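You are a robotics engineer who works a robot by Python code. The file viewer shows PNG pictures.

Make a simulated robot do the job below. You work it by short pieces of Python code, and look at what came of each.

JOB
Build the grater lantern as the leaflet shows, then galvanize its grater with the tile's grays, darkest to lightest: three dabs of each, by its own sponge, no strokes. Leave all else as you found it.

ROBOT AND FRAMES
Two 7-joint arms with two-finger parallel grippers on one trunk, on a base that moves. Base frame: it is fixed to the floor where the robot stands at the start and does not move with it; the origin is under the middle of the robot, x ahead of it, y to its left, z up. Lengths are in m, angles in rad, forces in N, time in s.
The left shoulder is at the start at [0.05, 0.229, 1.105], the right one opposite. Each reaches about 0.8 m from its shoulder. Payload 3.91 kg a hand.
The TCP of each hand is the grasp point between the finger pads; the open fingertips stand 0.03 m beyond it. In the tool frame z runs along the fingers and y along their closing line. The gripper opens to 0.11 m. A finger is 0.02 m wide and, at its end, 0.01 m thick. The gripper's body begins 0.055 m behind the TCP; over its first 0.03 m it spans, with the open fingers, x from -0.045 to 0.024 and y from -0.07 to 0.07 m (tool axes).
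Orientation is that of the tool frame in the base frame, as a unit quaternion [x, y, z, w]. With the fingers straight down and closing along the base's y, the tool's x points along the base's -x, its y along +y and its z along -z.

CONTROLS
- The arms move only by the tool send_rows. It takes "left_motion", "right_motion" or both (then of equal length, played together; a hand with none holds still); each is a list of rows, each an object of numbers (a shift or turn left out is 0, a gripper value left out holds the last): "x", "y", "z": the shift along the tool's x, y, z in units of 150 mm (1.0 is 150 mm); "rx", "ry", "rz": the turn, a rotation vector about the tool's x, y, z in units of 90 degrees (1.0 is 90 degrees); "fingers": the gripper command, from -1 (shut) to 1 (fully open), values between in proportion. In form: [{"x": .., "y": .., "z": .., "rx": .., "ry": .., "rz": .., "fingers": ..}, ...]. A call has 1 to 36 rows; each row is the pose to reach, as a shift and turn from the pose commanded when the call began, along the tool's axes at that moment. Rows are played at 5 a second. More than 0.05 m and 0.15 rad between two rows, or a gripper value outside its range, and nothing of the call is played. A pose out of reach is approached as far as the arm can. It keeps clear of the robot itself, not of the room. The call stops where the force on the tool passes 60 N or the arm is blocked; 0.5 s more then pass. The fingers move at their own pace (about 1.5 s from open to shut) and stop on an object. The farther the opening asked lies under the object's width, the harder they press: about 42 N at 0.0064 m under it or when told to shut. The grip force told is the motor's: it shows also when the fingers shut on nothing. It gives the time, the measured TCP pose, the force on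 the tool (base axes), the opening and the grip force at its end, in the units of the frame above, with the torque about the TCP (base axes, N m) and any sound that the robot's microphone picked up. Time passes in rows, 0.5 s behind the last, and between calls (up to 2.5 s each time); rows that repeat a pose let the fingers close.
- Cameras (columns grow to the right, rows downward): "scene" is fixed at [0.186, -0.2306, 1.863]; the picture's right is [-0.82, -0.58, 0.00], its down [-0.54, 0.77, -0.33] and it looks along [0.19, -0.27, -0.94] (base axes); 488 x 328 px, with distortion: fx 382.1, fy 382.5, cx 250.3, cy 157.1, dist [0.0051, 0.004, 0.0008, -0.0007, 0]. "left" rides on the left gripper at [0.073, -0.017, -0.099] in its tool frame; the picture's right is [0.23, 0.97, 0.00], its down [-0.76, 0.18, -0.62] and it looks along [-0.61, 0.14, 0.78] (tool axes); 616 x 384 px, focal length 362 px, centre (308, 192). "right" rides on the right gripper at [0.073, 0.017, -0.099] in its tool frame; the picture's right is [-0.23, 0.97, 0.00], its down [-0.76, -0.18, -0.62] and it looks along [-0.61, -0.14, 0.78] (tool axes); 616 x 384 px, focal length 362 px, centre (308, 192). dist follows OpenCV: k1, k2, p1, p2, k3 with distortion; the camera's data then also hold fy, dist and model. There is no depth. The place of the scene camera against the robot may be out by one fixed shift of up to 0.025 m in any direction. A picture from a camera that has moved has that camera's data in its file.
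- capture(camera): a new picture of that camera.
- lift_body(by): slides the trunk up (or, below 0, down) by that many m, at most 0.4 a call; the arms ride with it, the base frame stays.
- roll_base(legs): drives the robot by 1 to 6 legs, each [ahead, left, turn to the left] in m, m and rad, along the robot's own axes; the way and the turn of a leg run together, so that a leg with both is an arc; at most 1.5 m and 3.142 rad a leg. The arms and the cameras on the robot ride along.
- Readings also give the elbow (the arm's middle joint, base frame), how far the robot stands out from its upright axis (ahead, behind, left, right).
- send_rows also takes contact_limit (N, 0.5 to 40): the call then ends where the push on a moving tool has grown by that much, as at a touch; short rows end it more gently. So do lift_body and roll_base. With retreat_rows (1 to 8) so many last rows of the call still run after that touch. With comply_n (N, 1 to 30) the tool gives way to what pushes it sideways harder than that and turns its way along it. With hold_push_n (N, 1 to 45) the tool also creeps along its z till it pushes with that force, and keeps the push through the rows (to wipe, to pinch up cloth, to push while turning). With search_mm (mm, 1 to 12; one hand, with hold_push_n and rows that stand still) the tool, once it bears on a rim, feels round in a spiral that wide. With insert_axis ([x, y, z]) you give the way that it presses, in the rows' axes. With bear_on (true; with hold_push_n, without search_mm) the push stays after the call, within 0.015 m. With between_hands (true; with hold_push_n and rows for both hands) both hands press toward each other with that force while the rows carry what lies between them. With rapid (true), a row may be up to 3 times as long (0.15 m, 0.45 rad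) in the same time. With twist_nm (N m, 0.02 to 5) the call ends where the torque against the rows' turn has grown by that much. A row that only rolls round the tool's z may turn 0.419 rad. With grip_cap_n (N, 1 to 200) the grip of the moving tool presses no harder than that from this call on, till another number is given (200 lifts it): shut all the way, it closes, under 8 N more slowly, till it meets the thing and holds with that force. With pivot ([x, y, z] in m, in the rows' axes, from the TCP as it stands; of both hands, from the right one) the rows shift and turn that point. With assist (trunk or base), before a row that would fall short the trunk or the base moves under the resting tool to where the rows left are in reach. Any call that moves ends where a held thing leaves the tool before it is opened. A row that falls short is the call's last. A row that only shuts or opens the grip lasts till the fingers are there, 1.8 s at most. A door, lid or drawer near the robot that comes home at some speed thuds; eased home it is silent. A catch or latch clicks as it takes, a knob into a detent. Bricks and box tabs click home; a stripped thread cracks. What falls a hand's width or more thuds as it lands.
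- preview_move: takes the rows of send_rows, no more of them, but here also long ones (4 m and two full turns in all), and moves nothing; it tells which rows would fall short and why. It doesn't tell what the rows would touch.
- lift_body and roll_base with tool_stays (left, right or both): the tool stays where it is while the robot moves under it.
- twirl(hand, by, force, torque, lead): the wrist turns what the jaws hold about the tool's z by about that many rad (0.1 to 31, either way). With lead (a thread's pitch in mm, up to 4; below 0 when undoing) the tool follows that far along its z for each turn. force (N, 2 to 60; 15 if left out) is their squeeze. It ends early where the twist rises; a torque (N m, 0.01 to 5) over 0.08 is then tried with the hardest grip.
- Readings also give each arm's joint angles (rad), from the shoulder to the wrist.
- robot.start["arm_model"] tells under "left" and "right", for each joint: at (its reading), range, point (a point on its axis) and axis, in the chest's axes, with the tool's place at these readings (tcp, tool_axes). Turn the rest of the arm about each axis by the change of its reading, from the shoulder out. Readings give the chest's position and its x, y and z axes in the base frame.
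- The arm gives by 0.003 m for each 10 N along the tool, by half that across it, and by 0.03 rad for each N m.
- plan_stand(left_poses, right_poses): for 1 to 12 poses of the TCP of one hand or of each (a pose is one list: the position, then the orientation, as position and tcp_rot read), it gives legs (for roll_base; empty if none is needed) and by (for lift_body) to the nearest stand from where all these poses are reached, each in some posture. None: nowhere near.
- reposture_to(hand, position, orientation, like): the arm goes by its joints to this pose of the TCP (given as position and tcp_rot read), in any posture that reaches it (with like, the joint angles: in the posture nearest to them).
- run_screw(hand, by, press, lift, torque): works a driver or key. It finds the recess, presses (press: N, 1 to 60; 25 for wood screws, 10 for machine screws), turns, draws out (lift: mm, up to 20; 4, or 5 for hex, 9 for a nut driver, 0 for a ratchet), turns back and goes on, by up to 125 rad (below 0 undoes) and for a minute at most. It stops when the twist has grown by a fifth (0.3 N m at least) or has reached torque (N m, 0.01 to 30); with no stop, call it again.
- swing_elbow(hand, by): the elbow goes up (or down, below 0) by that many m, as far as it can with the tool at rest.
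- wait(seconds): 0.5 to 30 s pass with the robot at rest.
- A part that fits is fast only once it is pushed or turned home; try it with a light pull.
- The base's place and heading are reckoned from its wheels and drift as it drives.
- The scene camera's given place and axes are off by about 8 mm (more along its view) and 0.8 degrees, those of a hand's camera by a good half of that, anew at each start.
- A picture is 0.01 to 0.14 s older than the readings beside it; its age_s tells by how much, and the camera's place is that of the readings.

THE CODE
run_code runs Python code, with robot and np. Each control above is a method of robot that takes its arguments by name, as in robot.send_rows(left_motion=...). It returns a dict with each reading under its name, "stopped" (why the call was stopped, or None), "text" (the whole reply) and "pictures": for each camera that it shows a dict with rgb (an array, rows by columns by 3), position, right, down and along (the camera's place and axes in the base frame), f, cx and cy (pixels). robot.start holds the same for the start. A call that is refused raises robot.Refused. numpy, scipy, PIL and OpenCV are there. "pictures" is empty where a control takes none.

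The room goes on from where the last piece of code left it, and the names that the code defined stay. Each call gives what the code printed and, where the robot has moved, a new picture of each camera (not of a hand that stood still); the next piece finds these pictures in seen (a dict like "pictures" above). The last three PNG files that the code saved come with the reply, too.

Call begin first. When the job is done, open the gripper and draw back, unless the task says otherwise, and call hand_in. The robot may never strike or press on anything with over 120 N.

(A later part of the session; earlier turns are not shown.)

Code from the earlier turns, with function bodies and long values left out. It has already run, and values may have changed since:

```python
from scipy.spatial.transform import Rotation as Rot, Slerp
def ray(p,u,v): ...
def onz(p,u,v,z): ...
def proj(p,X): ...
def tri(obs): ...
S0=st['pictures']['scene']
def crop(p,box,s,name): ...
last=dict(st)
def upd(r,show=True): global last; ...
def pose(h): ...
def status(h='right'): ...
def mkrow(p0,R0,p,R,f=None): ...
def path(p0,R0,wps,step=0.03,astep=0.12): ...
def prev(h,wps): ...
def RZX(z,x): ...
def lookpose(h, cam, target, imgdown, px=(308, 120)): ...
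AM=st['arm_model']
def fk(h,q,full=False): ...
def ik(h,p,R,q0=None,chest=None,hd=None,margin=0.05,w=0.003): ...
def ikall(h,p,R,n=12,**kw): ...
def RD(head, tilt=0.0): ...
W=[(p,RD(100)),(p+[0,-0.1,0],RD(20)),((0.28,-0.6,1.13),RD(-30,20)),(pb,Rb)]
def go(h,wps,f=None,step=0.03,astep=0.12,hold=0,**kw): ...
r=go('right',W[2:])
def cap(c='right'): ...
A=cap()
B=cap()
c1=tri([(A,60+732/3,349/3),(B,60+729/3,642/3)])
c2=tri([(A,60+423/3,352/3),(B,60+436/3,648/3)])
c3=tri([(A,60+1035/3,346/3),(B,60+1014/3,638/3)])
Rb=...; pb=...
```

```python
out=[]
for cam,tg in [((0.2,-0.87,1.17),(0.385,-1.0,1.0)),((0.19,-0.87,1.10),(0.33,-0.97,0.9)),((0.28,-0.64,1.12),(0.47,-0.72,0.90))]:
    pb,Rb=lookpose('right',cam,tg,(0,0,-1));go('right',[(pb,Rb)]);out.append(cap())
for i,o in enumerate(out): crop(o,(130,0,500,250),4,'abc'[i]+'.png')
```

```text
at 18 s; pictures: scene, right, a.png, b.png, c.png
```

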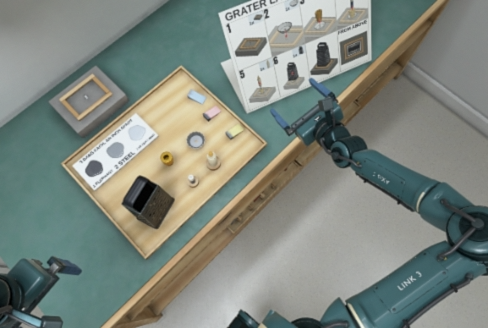

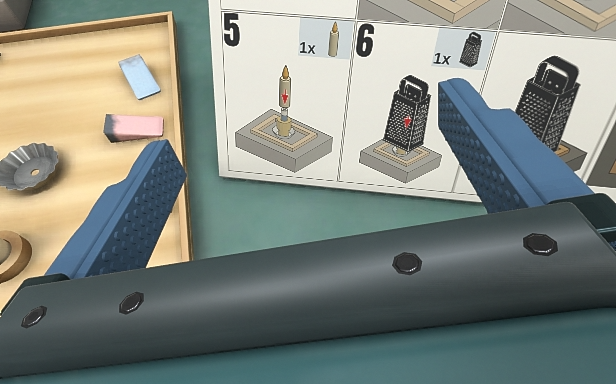

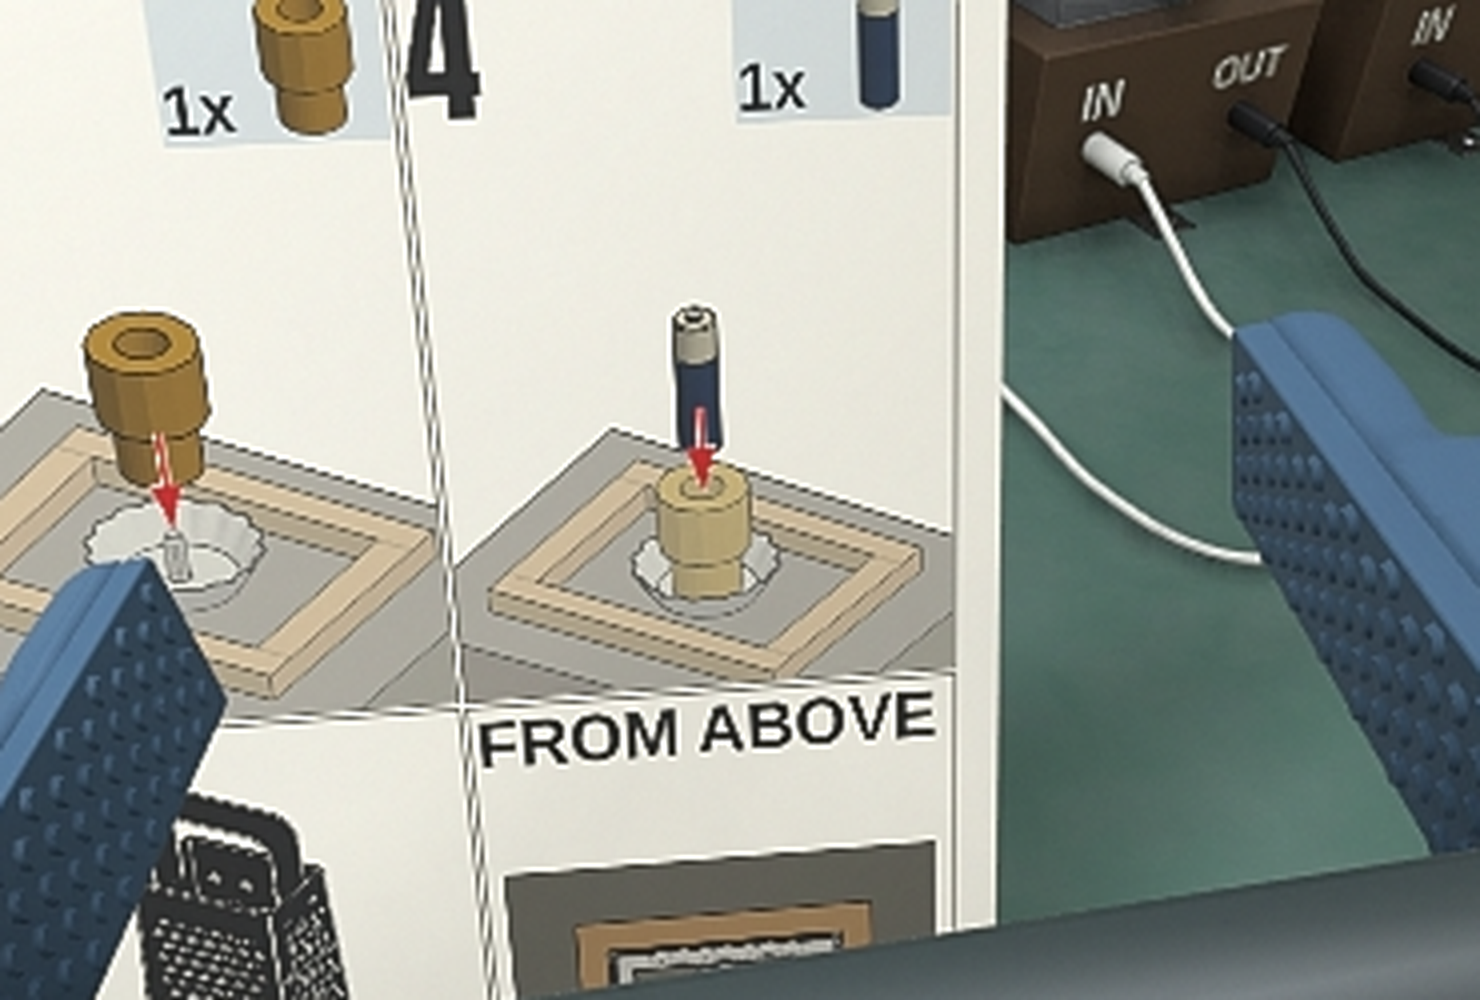

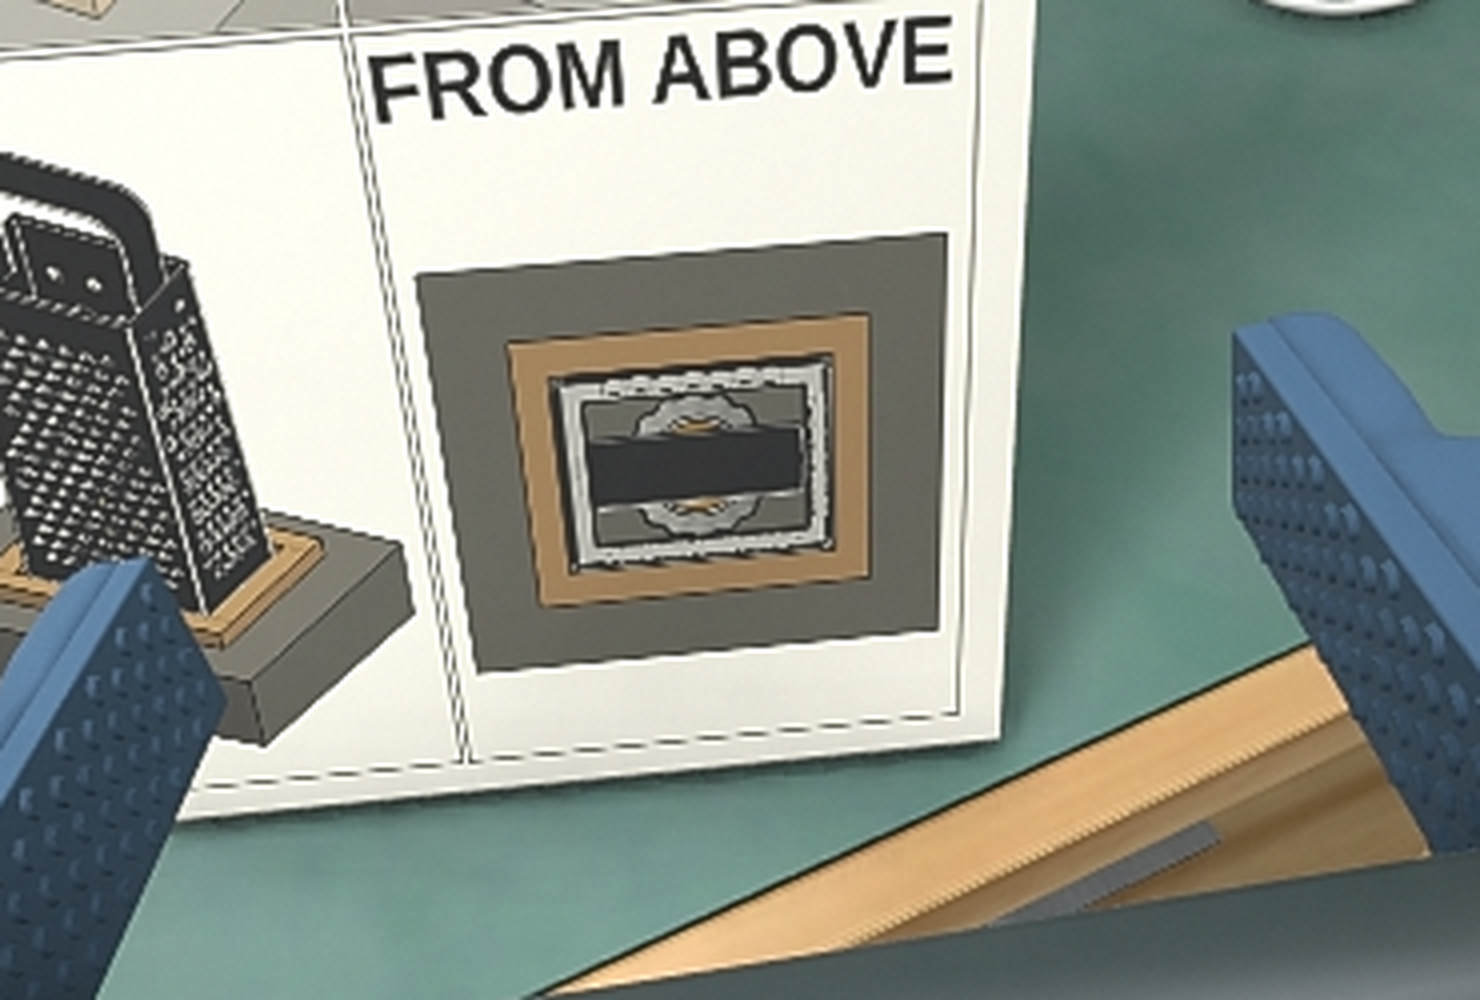

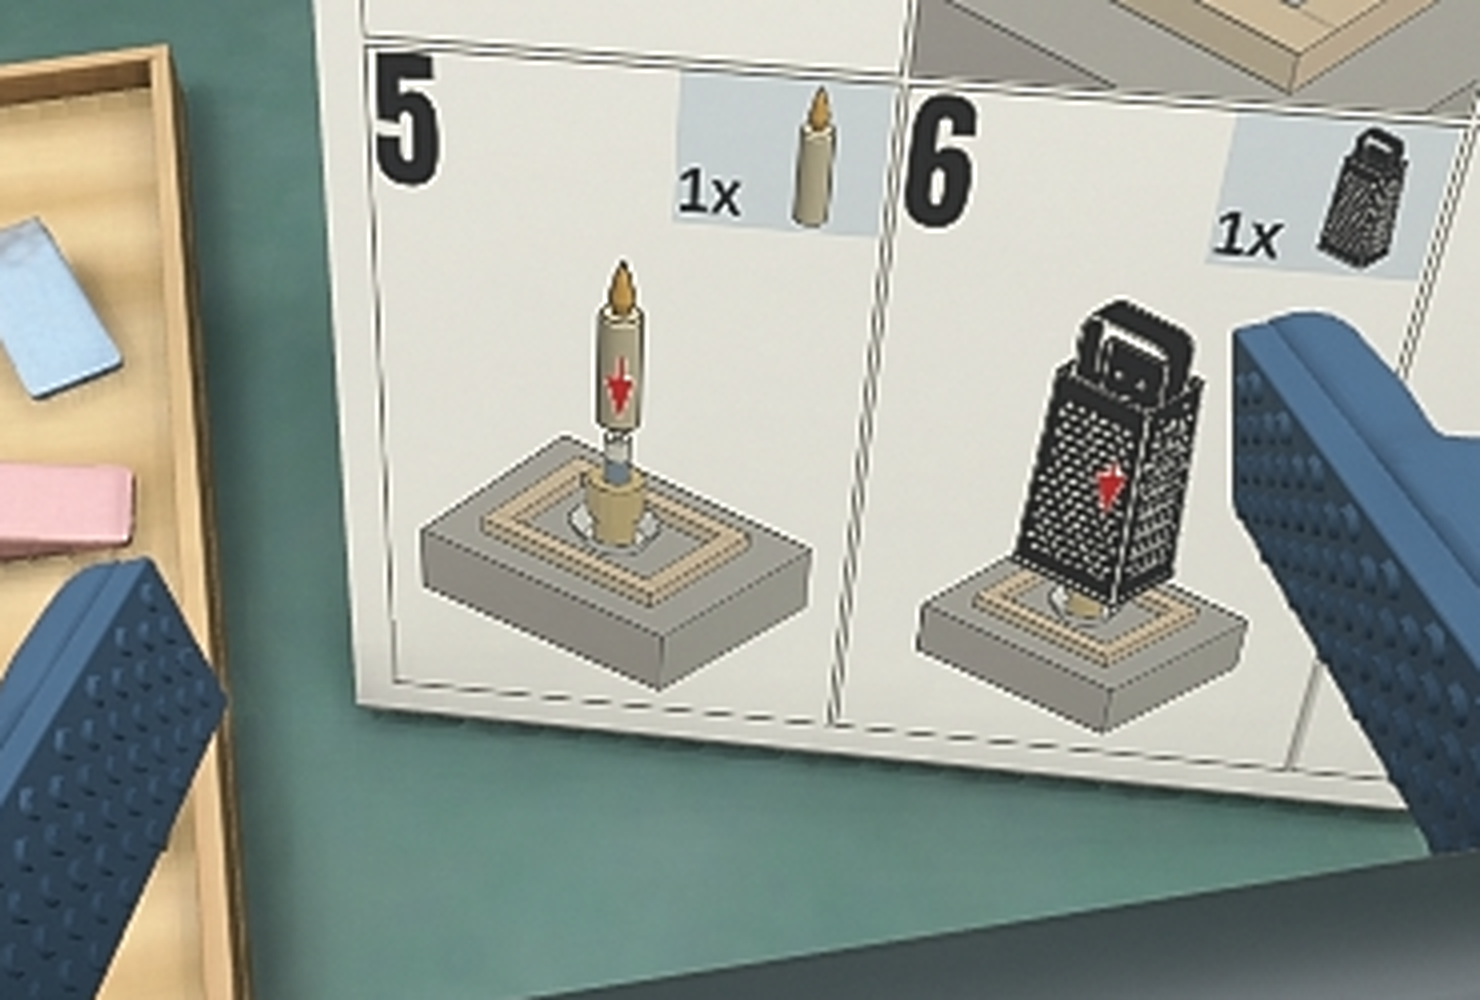

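```python
pb,Rb=lookpose('right',(0.52,-0.47,1.25),(0.72,-0.35,0.84),(-1,0,0));print(pb,Rb.as_matrix())
p,R=pose('right')
W=[((0.33,-0.6,1.14),R),(pb,Rb)]
prev('right',W)
r=go('right',W);status();A=cap();crop(A,(100,0,520,260),3.6,'a.png');print(last['right_joint angles'],last['right_elbow'])
```

```text
[ 0.5523 -0.4363  1.1366] [[ 0.592   0.1387  0.7939]
 [ 0.0001 -0.9851  0.172 ]
 [ 0.8059 -0.1018 -0.5832]]
every row is in reach
right p [ 0.5531 -0.434   1.1365] z [ 0.7963  0.1728 -0.5797] y [ 0.1406 -0.9849 -0.1006] F [-0.2, -0.4, -0.2] T [0.01, -0.03, 0.0] open 0.1097 grip 0.1 t 21.2
[-0.297, 2.269, -0.093, 1.723, -0.258, 0.199, -0.6] [0.1256, -0.4671, 1.3713]
at 21 s; pictures: scene, right, a.png
```

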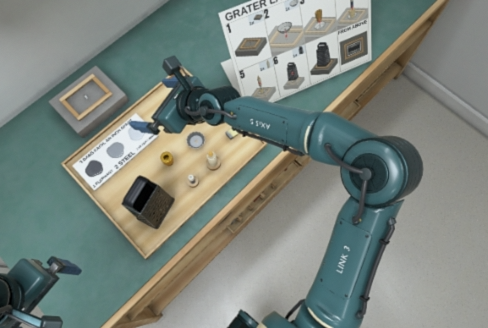

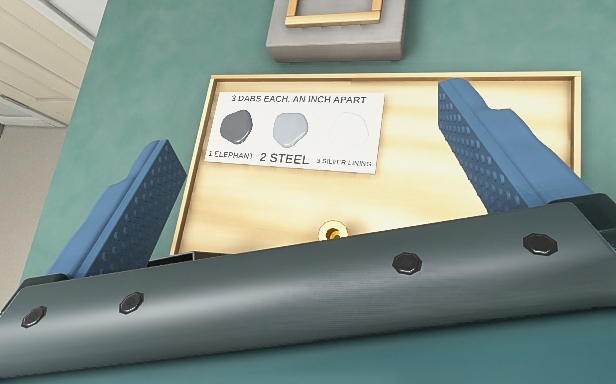

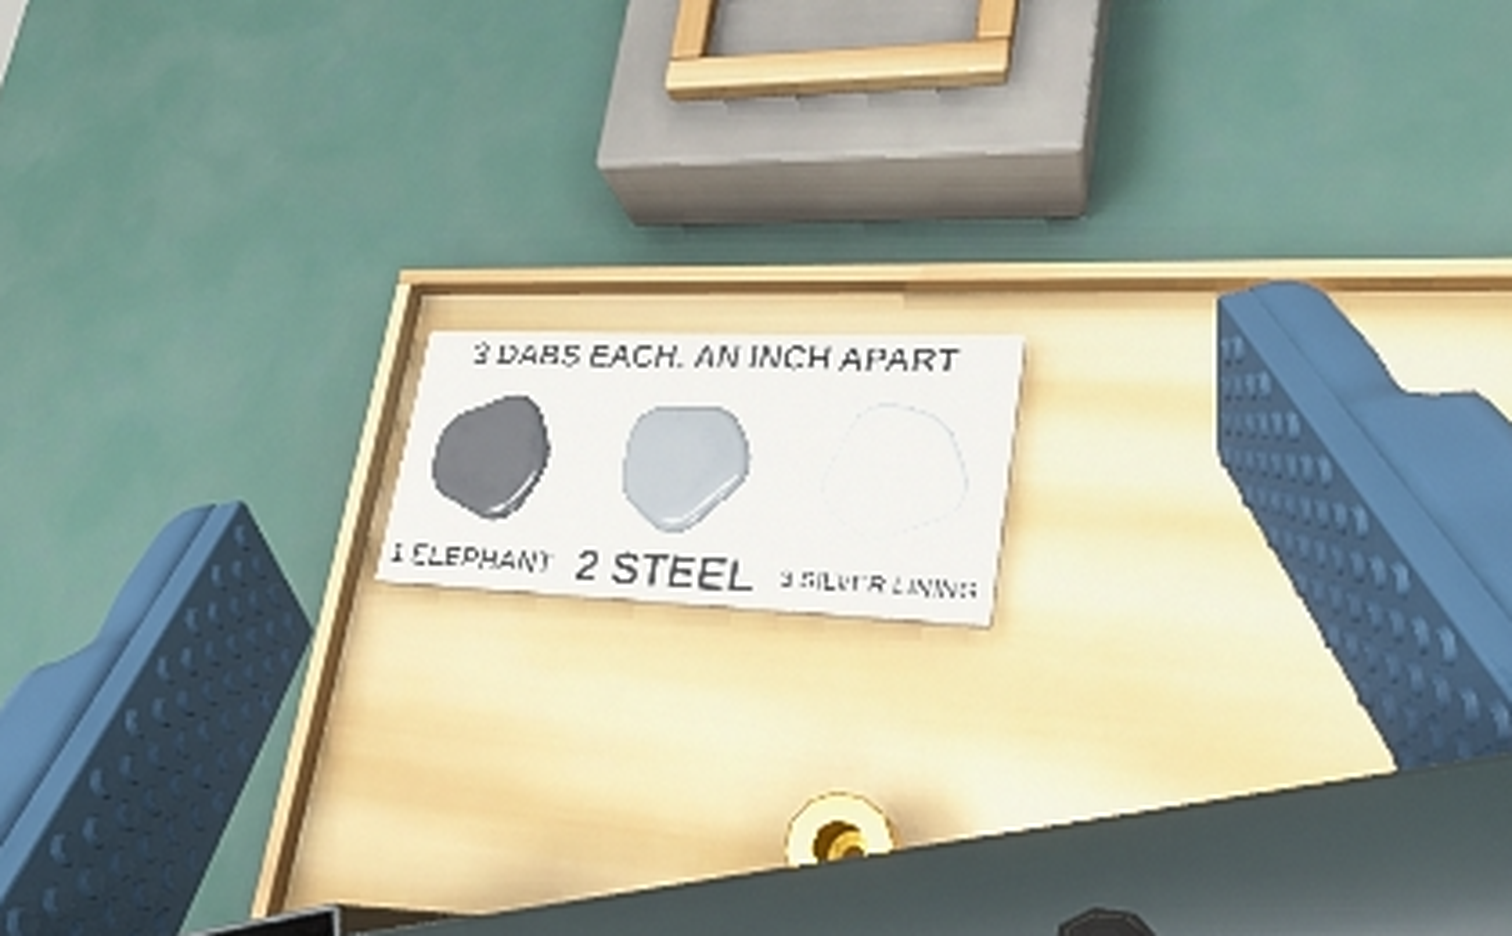

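```python
V={'tile0':A}
def view(name,cam,tg,dn=(-1,0,0),h='right',px=(308,120)):
    pb,Rb=lookpose(h,cam,tg,dn,px);r=go(h,[(pb,Rb)]);V[name]=cap(h);return V[name]
view('blk0',(0.58,-0.45,1.2),(0.88,-0.39,0.87))
view('sp0',(0.45,-0.55,1.2),(0.56,-0.55,0.84))
view('parts0',(0.40,-0.42,1.22),(0.53,-0.40,0.84))
for i,n in enumerate(['blk0','sp0','parts0']): crop(V[n],(100,0,520,260),3.6,'abc'[i]+'.png')
status()
```

```text
right p [ 0.4168 -0.411   1.099 ] z [ 0.7219  0.0274 -0.6914] y [ 0.1478 -0.9823  0.1153] F [-1.1, -0.4, 0.0] T [0.02, 0.02, 0.0] open 0.1097 grip 0.0 t 26.1
at 26 s; pictures: scene, right, a.png, b.png, c.png
```

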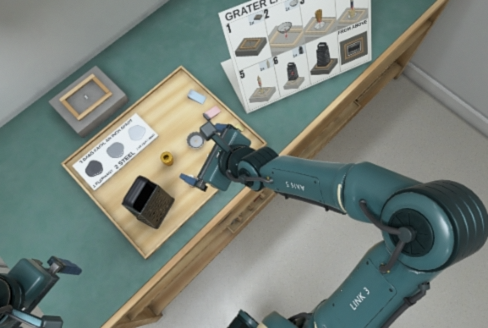

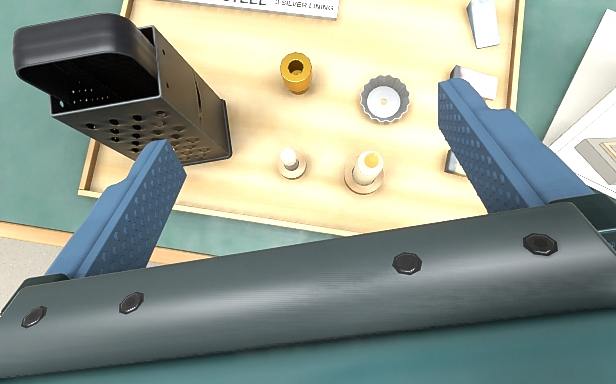

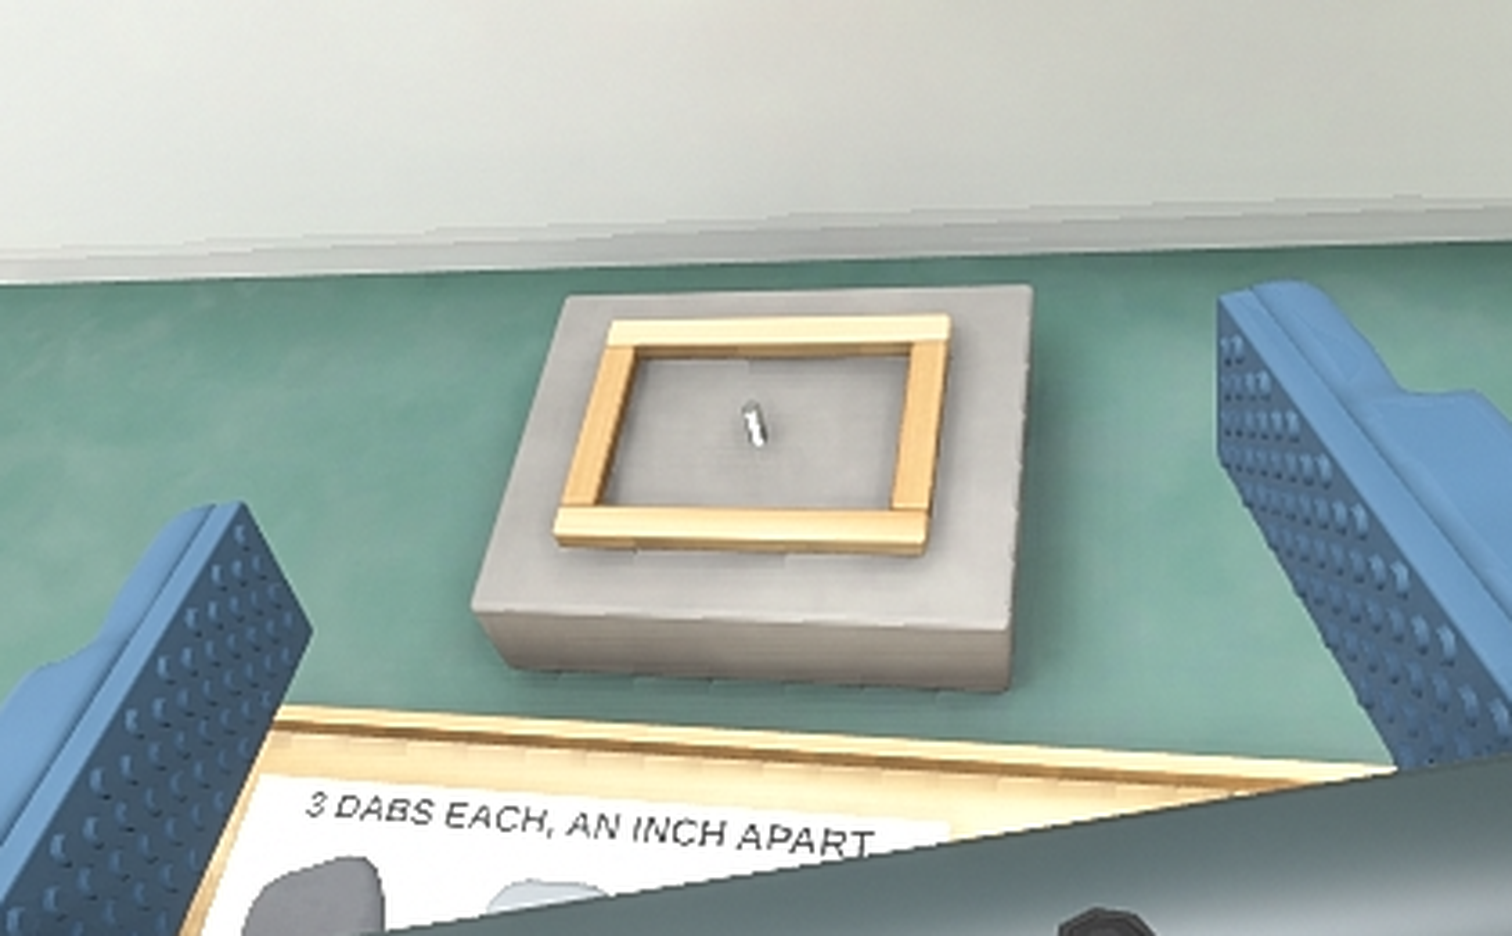

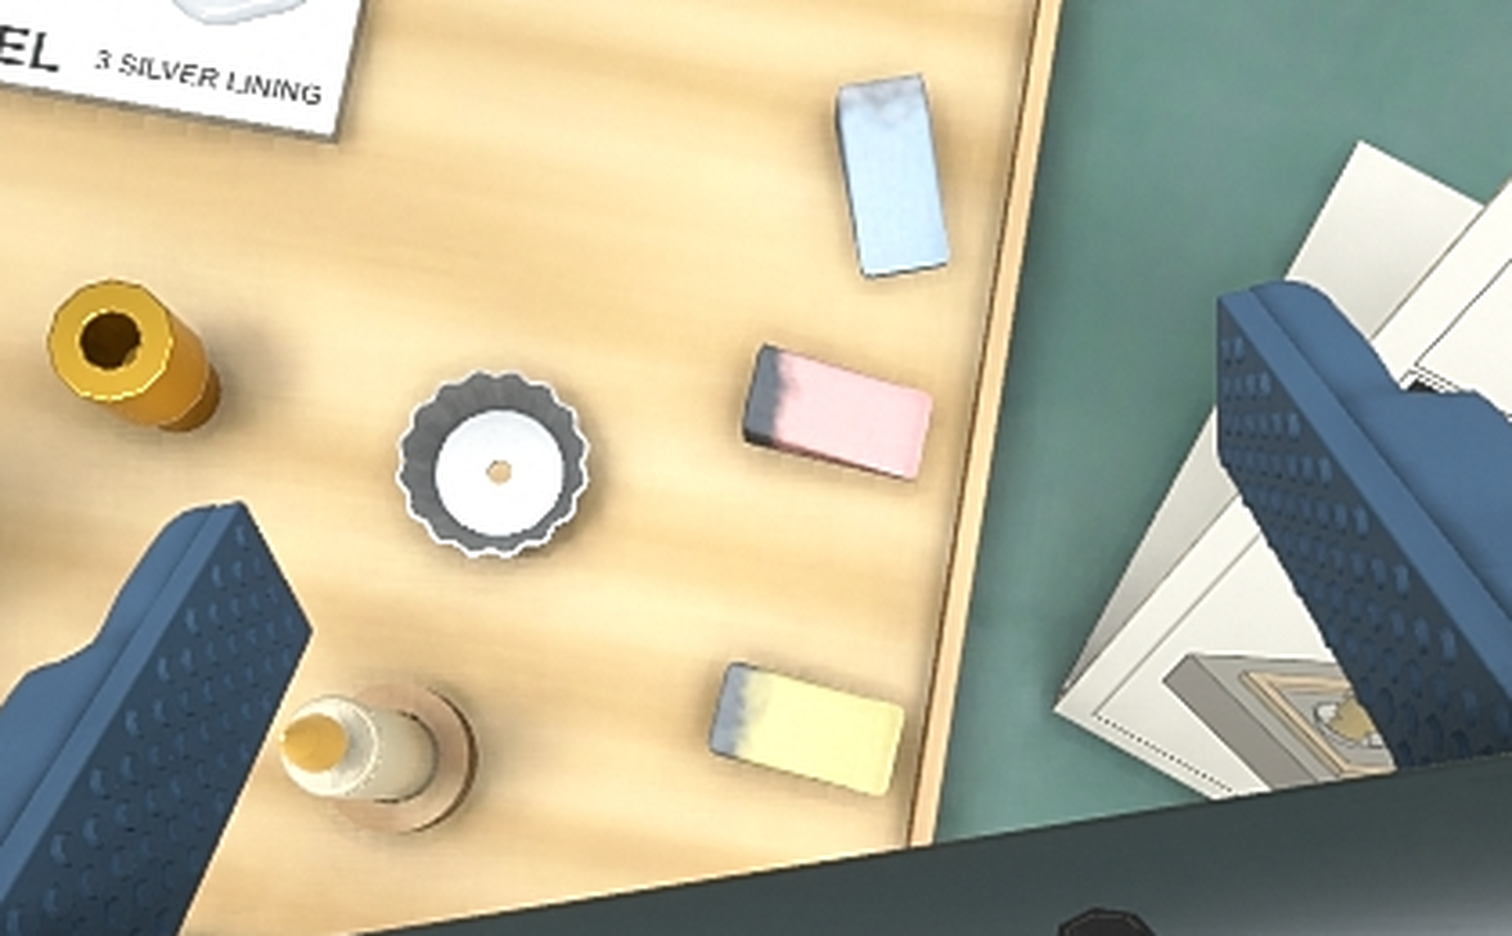

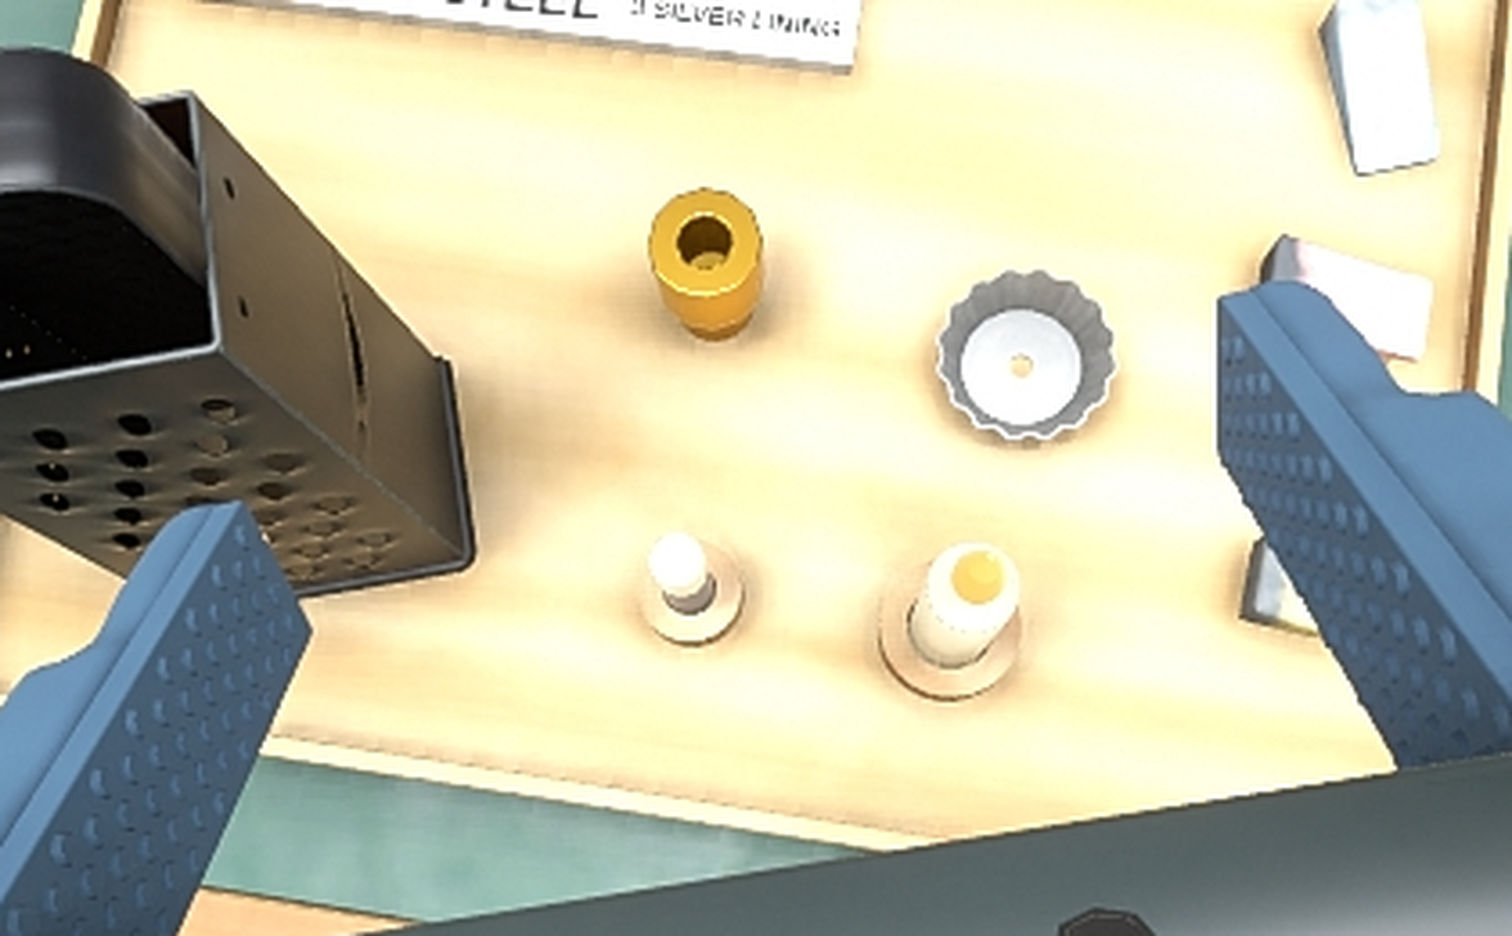

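```python
def o(n,u,v,x0=100,y0=0,s=3.6): return (V[n],x0+u/s-0.5,y0+v/s-0.5)
T={
'tinhole':[o('sp0',499,471),o('parts0',1021,365)],
'brasstop':[o('sp0',110,340),o('parts0',705,241),o('tile0',840,843)],
'flame':[o('sp0',300,738),o('parts0',985,570)],
'tilecorner':[o('sp0',333,136),o('parts0',852,66),o('tile0',990,625)],
'blk_nl':[o('blk0',472,606),o('tile0',598,163)],
'blk_nr':[o('blk0',1008,629),o('tile0',1085,149)],
'blk_nl_bot':[o('blk0',512,667),o('tile0',636,224)],
'blue_c':[o('sp0',866,277),o('parts0',1358,175)],
'pink_c':[o('sp0',765,344),o('parts0',1285,235)],
}
for k,v in T.items(): print(k,tri(v))
```

```text
tinhole (array([ 0.5467, -0.481 ,  0.8438]), [0.0002, 0.0002])
brasstop (array([ 0.5708, -0.3885,  0.8804]), [0.0008, 0.0007, 0.0009])
flame (array([ 0.4656, -0.457 ,  0.9267]), [0.0006, 0.0006])
tilecorner (array([ 0.6438, -0.4315,  0.8467]), [0.0007, 0.0009, 0.0012])
blk_nl (array([ 0.8157, -0.3035,  0.8816]), [0.0005, 0.0005])
blk_nr (array([ 0.8021, -0.4694,  0.8595]), [0.0006, 0.0006])
blk_nl_bot (array([ 0.8218, -0.2999,  0.8354]), [0.0005, 0.0005])
blue_c (array([ 0.6038, -0.5842,  0.8436]), [0.0001, 0.0001])
pink_c (array([ 0.5777, -0.5554,  0.8593]), [0.0001, 0.0001])
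at 26 s; pictures: none, as the robot has not moved
```

```python
def P7(p,R): return [float(x) for x in list(p)+list(R.as_quat())]
for tilt in (0,30,45):
    r=robot.plan_stand(right_poses=[P7((0.875,-0.39,0.92),RD(-10,tilt)),P7((0.875,-0.39,1.1),RD(-10,tilt))]);print(tilt,r['text'])
pb,Rb=lookpose('right',(0.40,-0.46,1.22),(0.1,-0.1,0.2),(-0.7,0.3,0));print(pb,Rb.as_matrix());prev('right',[(pb,Rb)])
```

```text
0 legs: [[0.75, 0.375, 0.0]]
by: 0.0
30 legs: [[0.075, -0.3, 0.0], [0.0, 0.0, 1.047]]
by: 0.0
45 legs: [[0.075, -0.15, 0.0], [0.0, 0.0, 1.047]]
by: 0.0
[ 0.3495 -0.4147  1.1179] [[ 0.9705 -0.17    0.1707]
 [-0.196  -0.9692  0.1493]
 [ 0.14   -0.1783 -0.974 ]]
every row is in reach
at 26 s; pictures: scene
```

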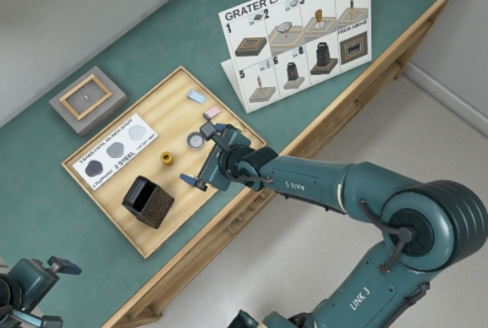

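```python
go('right',[(pb,Rb)]);V['legs']=cap();crop(V['legs'],(0,0,616,290),2.5,'a.png')
pb,Rb=lookpose('right',(0.30,-0.50,1.22),(0.33,-0.3,0.5),(-1,0,0));prev('right',[(pb,Rb)])
go('right',[(pb,Rb)]);V['edge']=cap();crop(V['edge'],(0,0,616,290),2.5,'b.png')
```

```text
every row is in reach
at 29 s; pictures: scene, right, a.png, b.png
```

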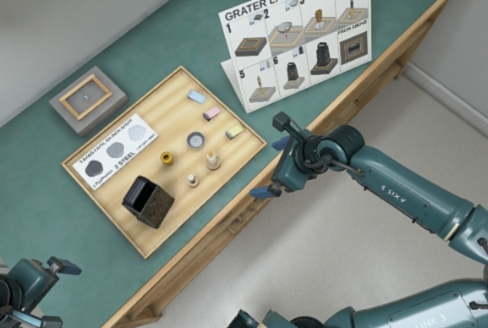

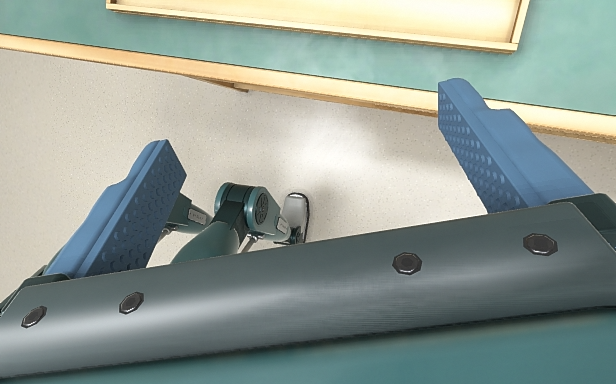

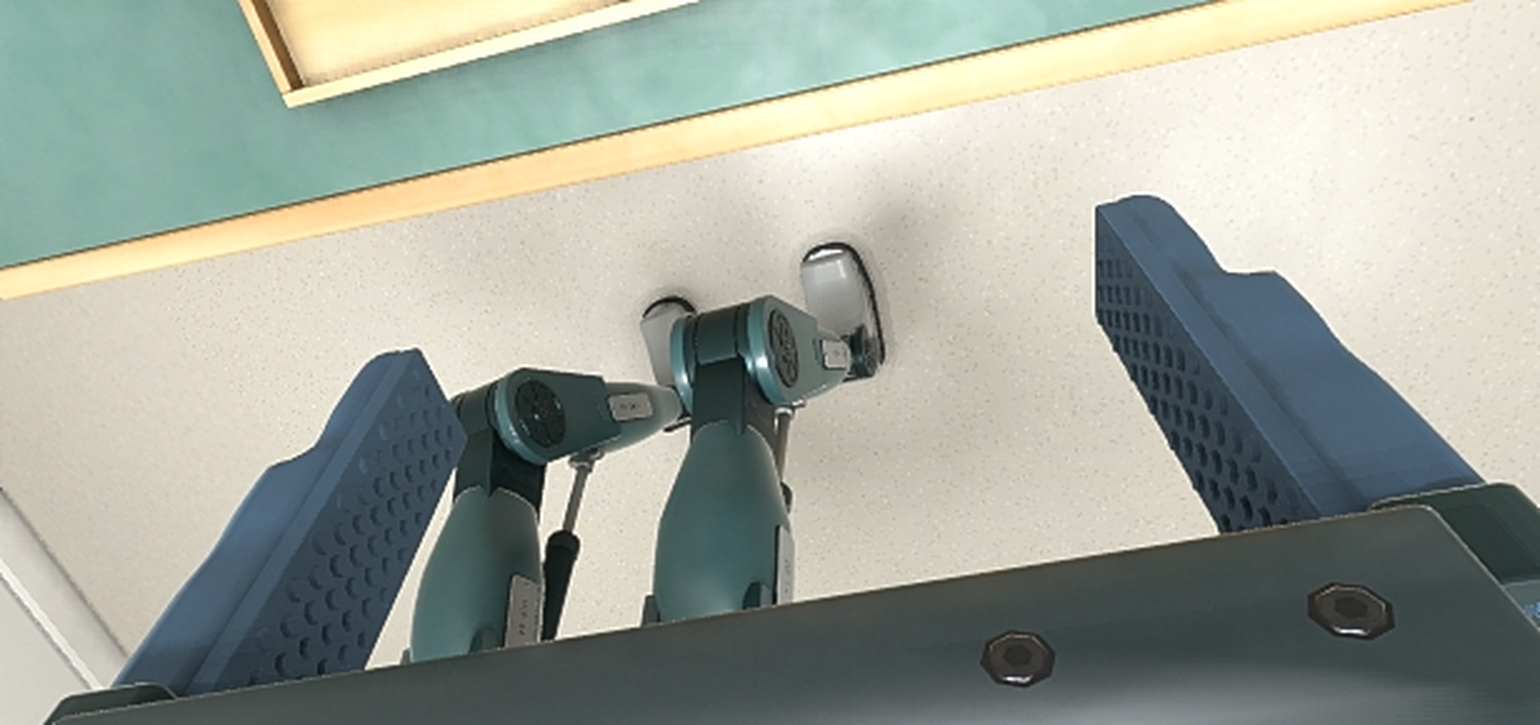

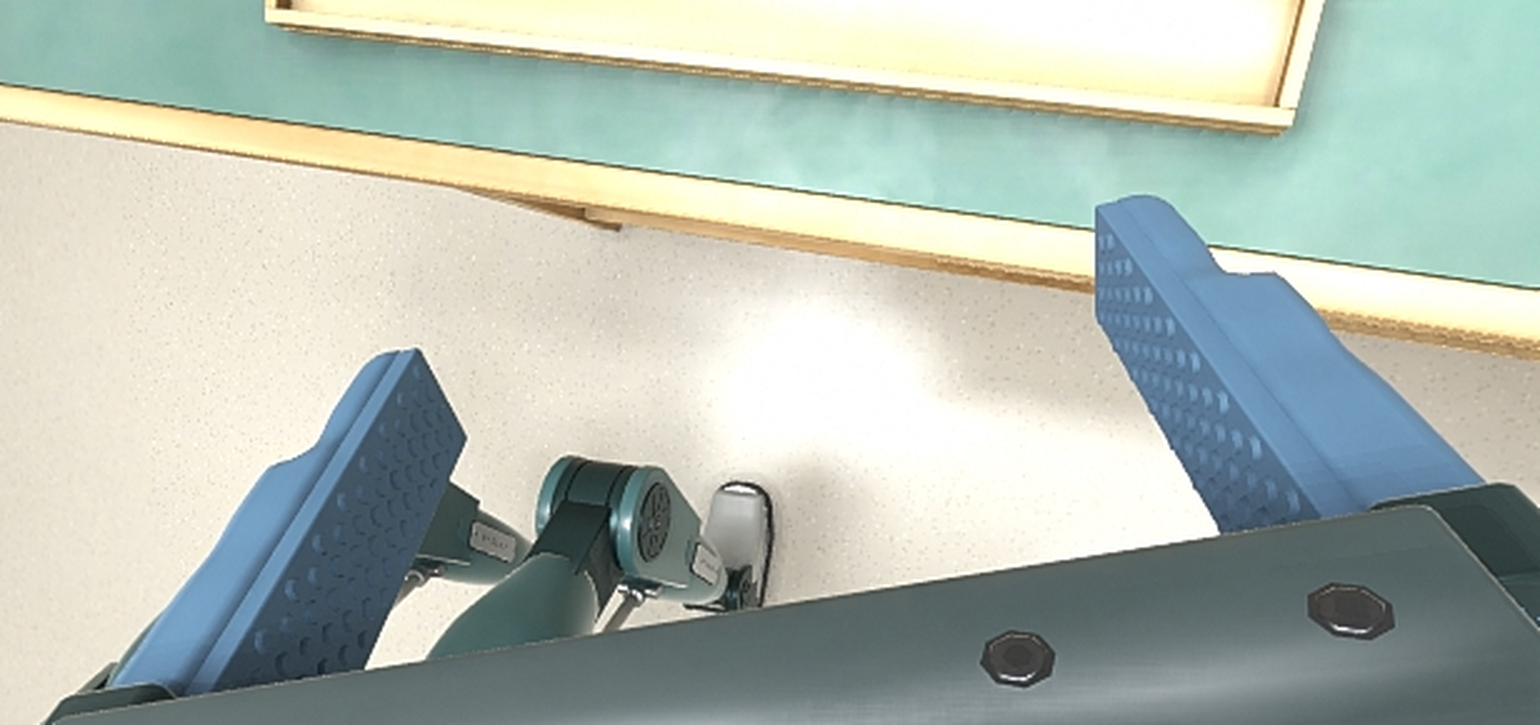

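```python
E=[onz(V['legs'],0,298/2.5,0.835),onz(V['legs'],1470/2.5,0,0.835),onz(V['edge'],0,121/2.5,0.835),onz(V['edge'],450/2.5,186/2.5,0.835),onz(V['edge'],1540/2.5,340/2.5,0.835)]
print(np.array(E))
E=np.array(E)[:,:2];c=E.mean(0);d=np.linalg.svd(E-c)[2][0];n=np.array([d[1],-d[0]]);n*=np.sign(n[0]);print('n',n,np.degrees(np.arctan2(n[1],n[0])),'dist',E@n)
NB=n;DB=c@n
print('pin',np.array([0.875,-0.39])@n-DB)
print(tri([(V['legs'],288/2.5,103/2.5),(V['edge'],266/2.5,22/2.5)]))
print(tri([(V['legs'],740/2.5,305/2.5),(V['edge'],590/2.5,460/2.5)]))
print(last['stands out'],last['trunk travel left (down, up)'],last['chest position'])
```

```text
[[ 0.4321  0.1078  0.835 ]
 [ 0.3158 -0.5959  0.835 ]
 [ 0.4178  0.0379  0.835 ]
 [ 0.3729 -0.2404  0.835 ]
 [ 0.3029 -0.6809  0.835 ]]
n [ 0.987  -0.1605] -9.233760371416272 dist [0.4092 0.4074 0.4063 0.4066 0.4083]
pin 0.5186834960365836
(array([ 0.4487, -0.1535,  0.8471]), [0.0001, 0.0001])
(array([ 0.2209, -0.2074,  0.6079]), [0.0133, 0.0133])
[0.49, 0.295, 0.295, 0.563] [-0.405, 0.098] [-0.0005, -0.0001, 1.186]
at 29 s; pictures: none, as the robot has not moved
```

```python
VB=np.array([-NB[1],NB[0]])
def bench(depth,v): return (DB+depth)*NB+v*VB
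def tobench(p): return np.array([p[0]*NB[0]+p[1]*NB[1]-DB,p[0]*VB[0]+p[1]*VB[1]])
for th in (55,70):
  hd=np.radians(th-9.2);c=bench(-0.315,-0.23);print('theta',th,c,hd)
  for nm,p,R in [('pin',(0.865,-0.39,0.905),RD(-9,20)),('pin hi',(0.865,-0.39,1.2),RD(-9,20)),('pin0',(0.875,-0.39,0.905),RD(-9,10)),('batt',(0.47,-0.38,0.89),RD(-9,20)),('candle',(0.46,-0.457,0.9),RD(-9,20)),('grater',(0.52,-0.26,1.02),RD(10,20)),('yel',(0.47,-0.567,0.87),RD(70,45))]:
    S=ikall('right',p,R,n=6,chest=(c[0],c[1],1.2),hd=hd)
    S.sort(key=lambda s:-s[1][2])
    print(' ',nm,len(S),S[0] if S else None)
```

```text
theta 55 [ 0.0545 -0.2419] 0.7993607974134029
  pin 4 (array([ 1.6324,  0.4332,  2.1503,  0.958 ,  1.2959,  0.7965, -0.4075]), array([ 0.3245, -0.3744,  0.0061]), np.float64(0.41537248965286677))
  pin hi 6 (array([-0.5989,  2.4638, -0.4093,  0.8155, -0.3431,  1.1467,  0.2608]), array([ 0.1984, -0.4296,  0.185 ]), np.float64(0.10187450821278787))
  pin0 3 (array([ 1.6161,  0.6826,  2.5156,  0.5327,  0.6652,  0.9966, -0.0461]), array([ 0.2836, -0.4337, -0.0055]), np.float64(0.05004813030488586))
  batt 0 None
  candle 0 None
  grater 0 None
  yel 6 (array([ 0.7018,  2.0743, -2.3127,  1.7663,  0.6875,  0.9024, -2.9519]), array([-0.0486, -0.5076,  0.0957]), np.float64(0.050080166683533545))
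theta 70 [ 0.0545 -0.2419] 1.0611601852125523
  pin 6 (array([-0.6921,  1.9906, -0.6462,  1.1106, -0.3721,  0.4585,  0.2606]), array([ 0.1359, -0.517 ,  0.0786]), np.float64(0.45977344067030024))
  pin hi 6 (array([-0.2578,  2.412 , -0.992 ,  0.9869, -0.1793,  1.0536,  0.1086]), array([ 0.1166, -0.4481,  0.2099]), np.float64(0.1536756409036415))
  pin0 6 (array([-1.0865,  2.0096, -0.4863,  0.7869,  0.0481,  0.8093,  0.0062]), array([ 0.1673, -0.5136,  0.0418]), np.float64(0.06545796819894623))
  batt 0 None
  candle 0 None
  grater 0 None
  yel 4 (array([ 2.0373,  1.5959,  1.7471,  1.5983, -1.6963, -1.6998, -0.1816]), array([ 0.027 , -0.5384, -0.0154]), np.float64(0.3073739723526876))
at 29 s; pictures: none, as the robot has not moved
```

```python
for h in ('right','left'):
    p,R,P=fk(h,np.zeros(7),True)
    print(h,p,R);[print(a,b) for a,b in P]
```

```text
right [ 0.0502 -0.2289 -0.8001] [[-1.     -0.0002 -0.0001]
 [-0.0002  1.      0.0001]
 [ 0.0001  0.0001 -1.    ]]
[ 0.05   -0.1646  0.    ] [ 0. -1.  0.]
[ 0.05  -0.229  0.   ] [-1.      0.     -0.0001]
[ 0.05  -0.229 -0.093] [ 0.  0. -1.]
[ 0.07  -0.229 -0.31 ] [ 0.0001 -1.     -0.0001]
[ 0.0501 -0.229  -0.406 ] [-0.      0.0001 -1.    ]
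[ 0.0501 -0.229  -0.6101] [ 0.0002 -1.     -0.0001]
[ 0.0502 -0.2289 -0.6651] [-0.0001  0.0001 -1.    ]
left [ 0.05    0.229  -0.8001] [[-1.     -0.0001  0.    ]
 [-0.0001  1.      0.    ]
 [-0.      0.     -1.    ]]
[0.05   0.1646 0.    ] [ 0. -1.  0.]
[0.05  0.229 0.   ] [1.     0.     0.0001]
[ 0.05   0.229 -0.093] [-0. -0.  1.]
[ 0.07    0.2291 -0.31  ] [ 0.     -1.     -0.0001]
[ 0.0501  0.229  -0.406 ] [ 0. -0.  1.]
[ 0.0501  0.229  -0.6101] [ 0.0001 -1.     -0.    ]
[ 0.0501  0.229  -0.6651] [-0. -0.  1.]
at 29 s; pictures: none, as the robot has not moved
```

```python
def aik(h,p,R,chest,hd,npsi=72):
    s=-1 if h=='right' else 1
    C=Rot.from_euler('z',hd);pl=C.inv().apply(np.array(p)-np.array(chest));Rl=(C.inv()*R).as_matrix()
    sh=np.array([0.05,s*0.229,0]);w=pl-0.19*Rl[:,2]-sh;D=np.linalg.norm(w)
    a=np.array([0.02,0,-0.31]);b=np.array([-0.02,0,-0.30]);la,lb=np.linalg.norm(a),np.linalg.norm(b)
    c=(D*D-la*la-lb*lb)/(2*la*lb)
    if abs(c)>1: return np.zeros((0,7)),np.zeros((0,3)),np.zeros(0)
    q4=np.arccos(c)+np.arctan2(0.02,0.31)+np.arctan2(0.02,0.30)
    R4=Rot.from_rotvec([0,-q4,0]);w0=a+R4.apply(b)
    Ra=Rot.align_vectors([w],[w0])[0]
    Rs=Rot.from_rotvec(np.outer(np.linspace(0,2*np.pi,npsi,endpoint=False),w/D))*Ra
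    e=Rs.as_euler('YXZ');E=Rs.apply(a)+sh
    Rw=(Rs*R4).inv()*Rot.from_matrix(Rl@np.diag([-1,1,-1]).T)
    g=Rw.as_euler('ZYZ');Q=[];EE=[]
    wrap=lambda x:(x+np.pi)%(2*np.pi)-np.pi
    for e2 in (e,np.c_[e[:,0]+np.pi,np.pi-e[:,1],e[:,2]+np.pi]):
        for g2 in (g,np.c_[g[:,0]+np.pi,-g[:,1],g[:,2]+np.pi]):
            Q.append(wrap(np.c_[-e2[:,0],s*e2[:,1],s*e2[:,2],np.full(npsi,q4),s*g2[:,0],-g2[:,1],s*g2[:,2]]));EE.append(E)
    Q=np.vstack(Q);EE=np.vstack(EE);rg=np.array(AM[h]['range'])
    m=np.minimum(Q-rg[:,0],rg[:,1]-Q).min(1);k=m>0
    return Q[k],C.apply(EE[k])+np.array(chest),m[k]
import warnings;warnings.filterwarnings('ignore')
p,R=pose('right');Q,E,m=aik('right',p,R,last['chest position'],last['robot x, y, heading'][2],360)
i=np.argmin(np.abs(Q-last['right_joint angles']).sum(1));print(Q[i],last['right_joint angles'],E[i],last['right_elbow'])
def best(h,p,R,chest,hd,minel=0.98):
    Q,E,m=aik(h,p,R,chest,hd);k=E[:,2]>minel
    return m[k].max() if k.any() else -1
items={'pin':(0.875,-0.39,0.905),'tin':(0.547,-0.481,0.87),'brass':(0.571,-0.389,0.88),'batt':(0.475,-0.38,0.89),'candle':(0.466,-0.457,0.9),'grater':(0.52,-0.26,1.02)}
heads=list(range(-180,180,30))
for th,v,z in [(60,-0.23,1.25),(60,-0.05,1.25),(60,-0.4,1.25),(45,-0.05,1.2)]:
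    hd=np.radians(th-9.2);c=list(bench(-0.315,v))+[z];print('stand',th,v,z,heads)
    for nm,p in items.items():
        print('  %7s'%nm,' '.join('%5.2f'%best('right',np.array(p),RD(hh,20),c,hd) for hh in heads))
```

```text
[ 0.8757  2.3377 -1.0165  2.1501 -0.7855  0.86   -0.4491] [0.878, 2.346, -1.014, 2.15, -0.782, 0.864, -0.449] [-0.1   -0.464  1.324] [-0.1026, -0.461, 1.3238]
stand 60 -0.23 1.25 [-180, -150, -120, -90, -60, -30, 0, 30, 60, 90, 120, 150]
      pin -1.00 -1.00 -1.00 -1.00  0.43  0.74  0.81  0.69  0.20 -1.00 -1.00 -1.00
      tin  0.72  0.70  0.59  0.48  0.38  0.34  0.36  0.44  0.55  0.60  0.65  0.66
    brass  0.76  0.72  0.63  0.51  0.40  0.33  0.31  0.36  0.46  0.57  0.68  0.74
     batt  0.39  0.36  0.28  0.19  0.10  0.04  0.03  0.07  0.15  0.25  0.33  0.38
   candle  0.40  0.34  0.25  0.15  0.07  0.04  0.07  0.14  0.24  0.33  0.40  0.42
   grater  0.41  0.42  0.37  0.28  0.16  0.04 -1.00 -1.00  0.02  0.13  0.25  0.35
stand 60 -0.05 1.25 [-180, -150, -120, -90, -60, -30, 0, 30, 60, 90, 120, 150]
      pin -1.00 -1.00 -1.00 -1.00  0.52  0.71  0.67  0.34 -1.00 -1.00 -1.00 -1.00
      tin  0.64  0.68  0.65  0.63  0.64  0.65  0.72  0.77  0.75  0.65  0.58  0.52
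    brass  0.64  0.65  0.63  0.55  0.47  0.45  0.50  0.61  0.63  0.64  0.56  0.53
     batt  0.55  0.45  0.34  0.25  0.20  0.20  0.27  0.37  0.48  0.57  0.61  0.61
   candle  0.70  0.60  0.47  0.38  0.34  0.37  0.46  0.59  0.70  0.74  0.74  0.73
   grater  0.31  0.24  0.15  0.03 -1.00 -1.00 -1.00 -1.00  0.08  0.19  0.28  0.32
stand 60 -0.4 1.25 [-180, -150, -120, -90, -60, -30, 0, 30, 60, 90, 120, 150]
      pin -1.00 -1.00 -1.00 -1.00 -1.00 -1.00  0.20 -1.00 -1.00 -1.00 -1.00 -1.00
      tin  0.79  0.76  0.68  0.60  0.48  0.39  0.34  0.36  0.44  0.55  0.66  0.75
    brass  0.76  0.67  0.64  0.60  0.62  0.56  0.48  0.46  0.52  0.63  0.76  0.87
     batt  0.58  0.60  0.58  0.50  0.40  0.29  0.21  0.18  0.21  0.30  0.40  0.51
   candle  0.44  0.44  0.40  0.31  0.21  0.12  0.06  0.07  0.12  0.22  0.32  0.40
   grater  0.63  0.51  0.44  0.45  0.45  0.45  0.42  0.35  0.36  0.44  0.57  0.71
stand 45 -0.05 1.2 [-180, -150, -120, -90, -60, -30, 0, 30, 60, 90, 120, 150]
      pin -1.00 -1.00 -1.00 -1.00  0.34  0.64  0.64  0.32 -1.00 -1.00 -1.00 -1.00
      tin  0.69  0.69  0.65  0.58  0.50  0.50  0.56  0.59  0.59  0.58  0.61  0.66
    brass  0.77  0.75  0.62  0.49  0.40  0.35  0.39  0.48  0.52  0.58  0.66  0.73
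     batt  0.46  0.38  0.27  0.16  0.08  0.06  0.11  0.20  0.31  0.41  0.48  0.50
   candle  0.59  0.48  0.36  0.25  0.19  0.20  0.27  0.39  0.51  0.61  0.63  0.61
   grater  0.38  0.34  0.25  0.13  0.01 -1.00 -1.00 -1.00  0.08  0.20  0.30  0.37
at 29 s; pictures: none, as the robot has not moved
```

```python
upd(robot.lift_body(by=0.06))
go('right',[((0.25,-0.50,1.25),RD(-50,20))]);status();print(last['right_joint angles'],last['right_elbow'])
r=upd(robot.roll_base(legs=[[0,0,np.radians(50.8)]],contact_limit=10));print(r['text'])
```

```text
right p [ 0.2503 -0.499   1.2511] z [ 0.2138 -0.2634 -0.9407] y [-0.7689 -0.6393  0.0042] F [-0.5, 0.0, 0.4] T [-0.03, -0.02, 0.0] open 0.1097 grip 0.1 t 33.1
[0.782, 2.384, -0.545, 2.142, -1.183, 1.386, 0.955] [-0.0926, -0.4504, 1.4137]
time: 40.5
left_position: [0.3087, 0.3233, 1.2505]
left_tcp_rot: [-0.437, 0.9, 0.0, -0.001]
left_wrist_force: [-0.1, 0.2, 0.4]
left_torque: [-0.02, -0.02, -0.02]
left_opening: 0.11
left_grasp_force: 0.1
left_joint angles: [1.918, 0.058, -1.407, 1.26, -1.286, 1.843, -1.871]
left_elbow: [0.0319, 0.4112, 1.3551]
right_position: [0.5467, -0.1145, 1.2525]
right_tcp_rot: [0.985, 0.014, 0.173, 0.001]
right_wrist_force: [0.2, -0.6, -0.1]
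right_torque: [-0.01, -0.02, 0.02]
right_opening: 0.1097
right_grasp_force: 0.0
right_joint angles: [0.782, 2.384, -0.546, 2.142, -1.183, 1.384, 0.951]
right_elbow: [0.2973, -0.3517, 1.413]
trunk travel left (down, up): [-0.466, 0.037]
robot x, y, heading: [-0.0031, -0.0031, 0.903]
stands out: [0.49, 0.295, 0.295, 0.557]
chest position: [-0.0006, 0.0002, 1.2462]
chest axes: [[0.6185, 0.7858, -0.0001], [-0.7858, 0.6185, -0.0001], [0.0, 0.0001, 1.0]]
at 41 s; pictures: scene, right, left
```

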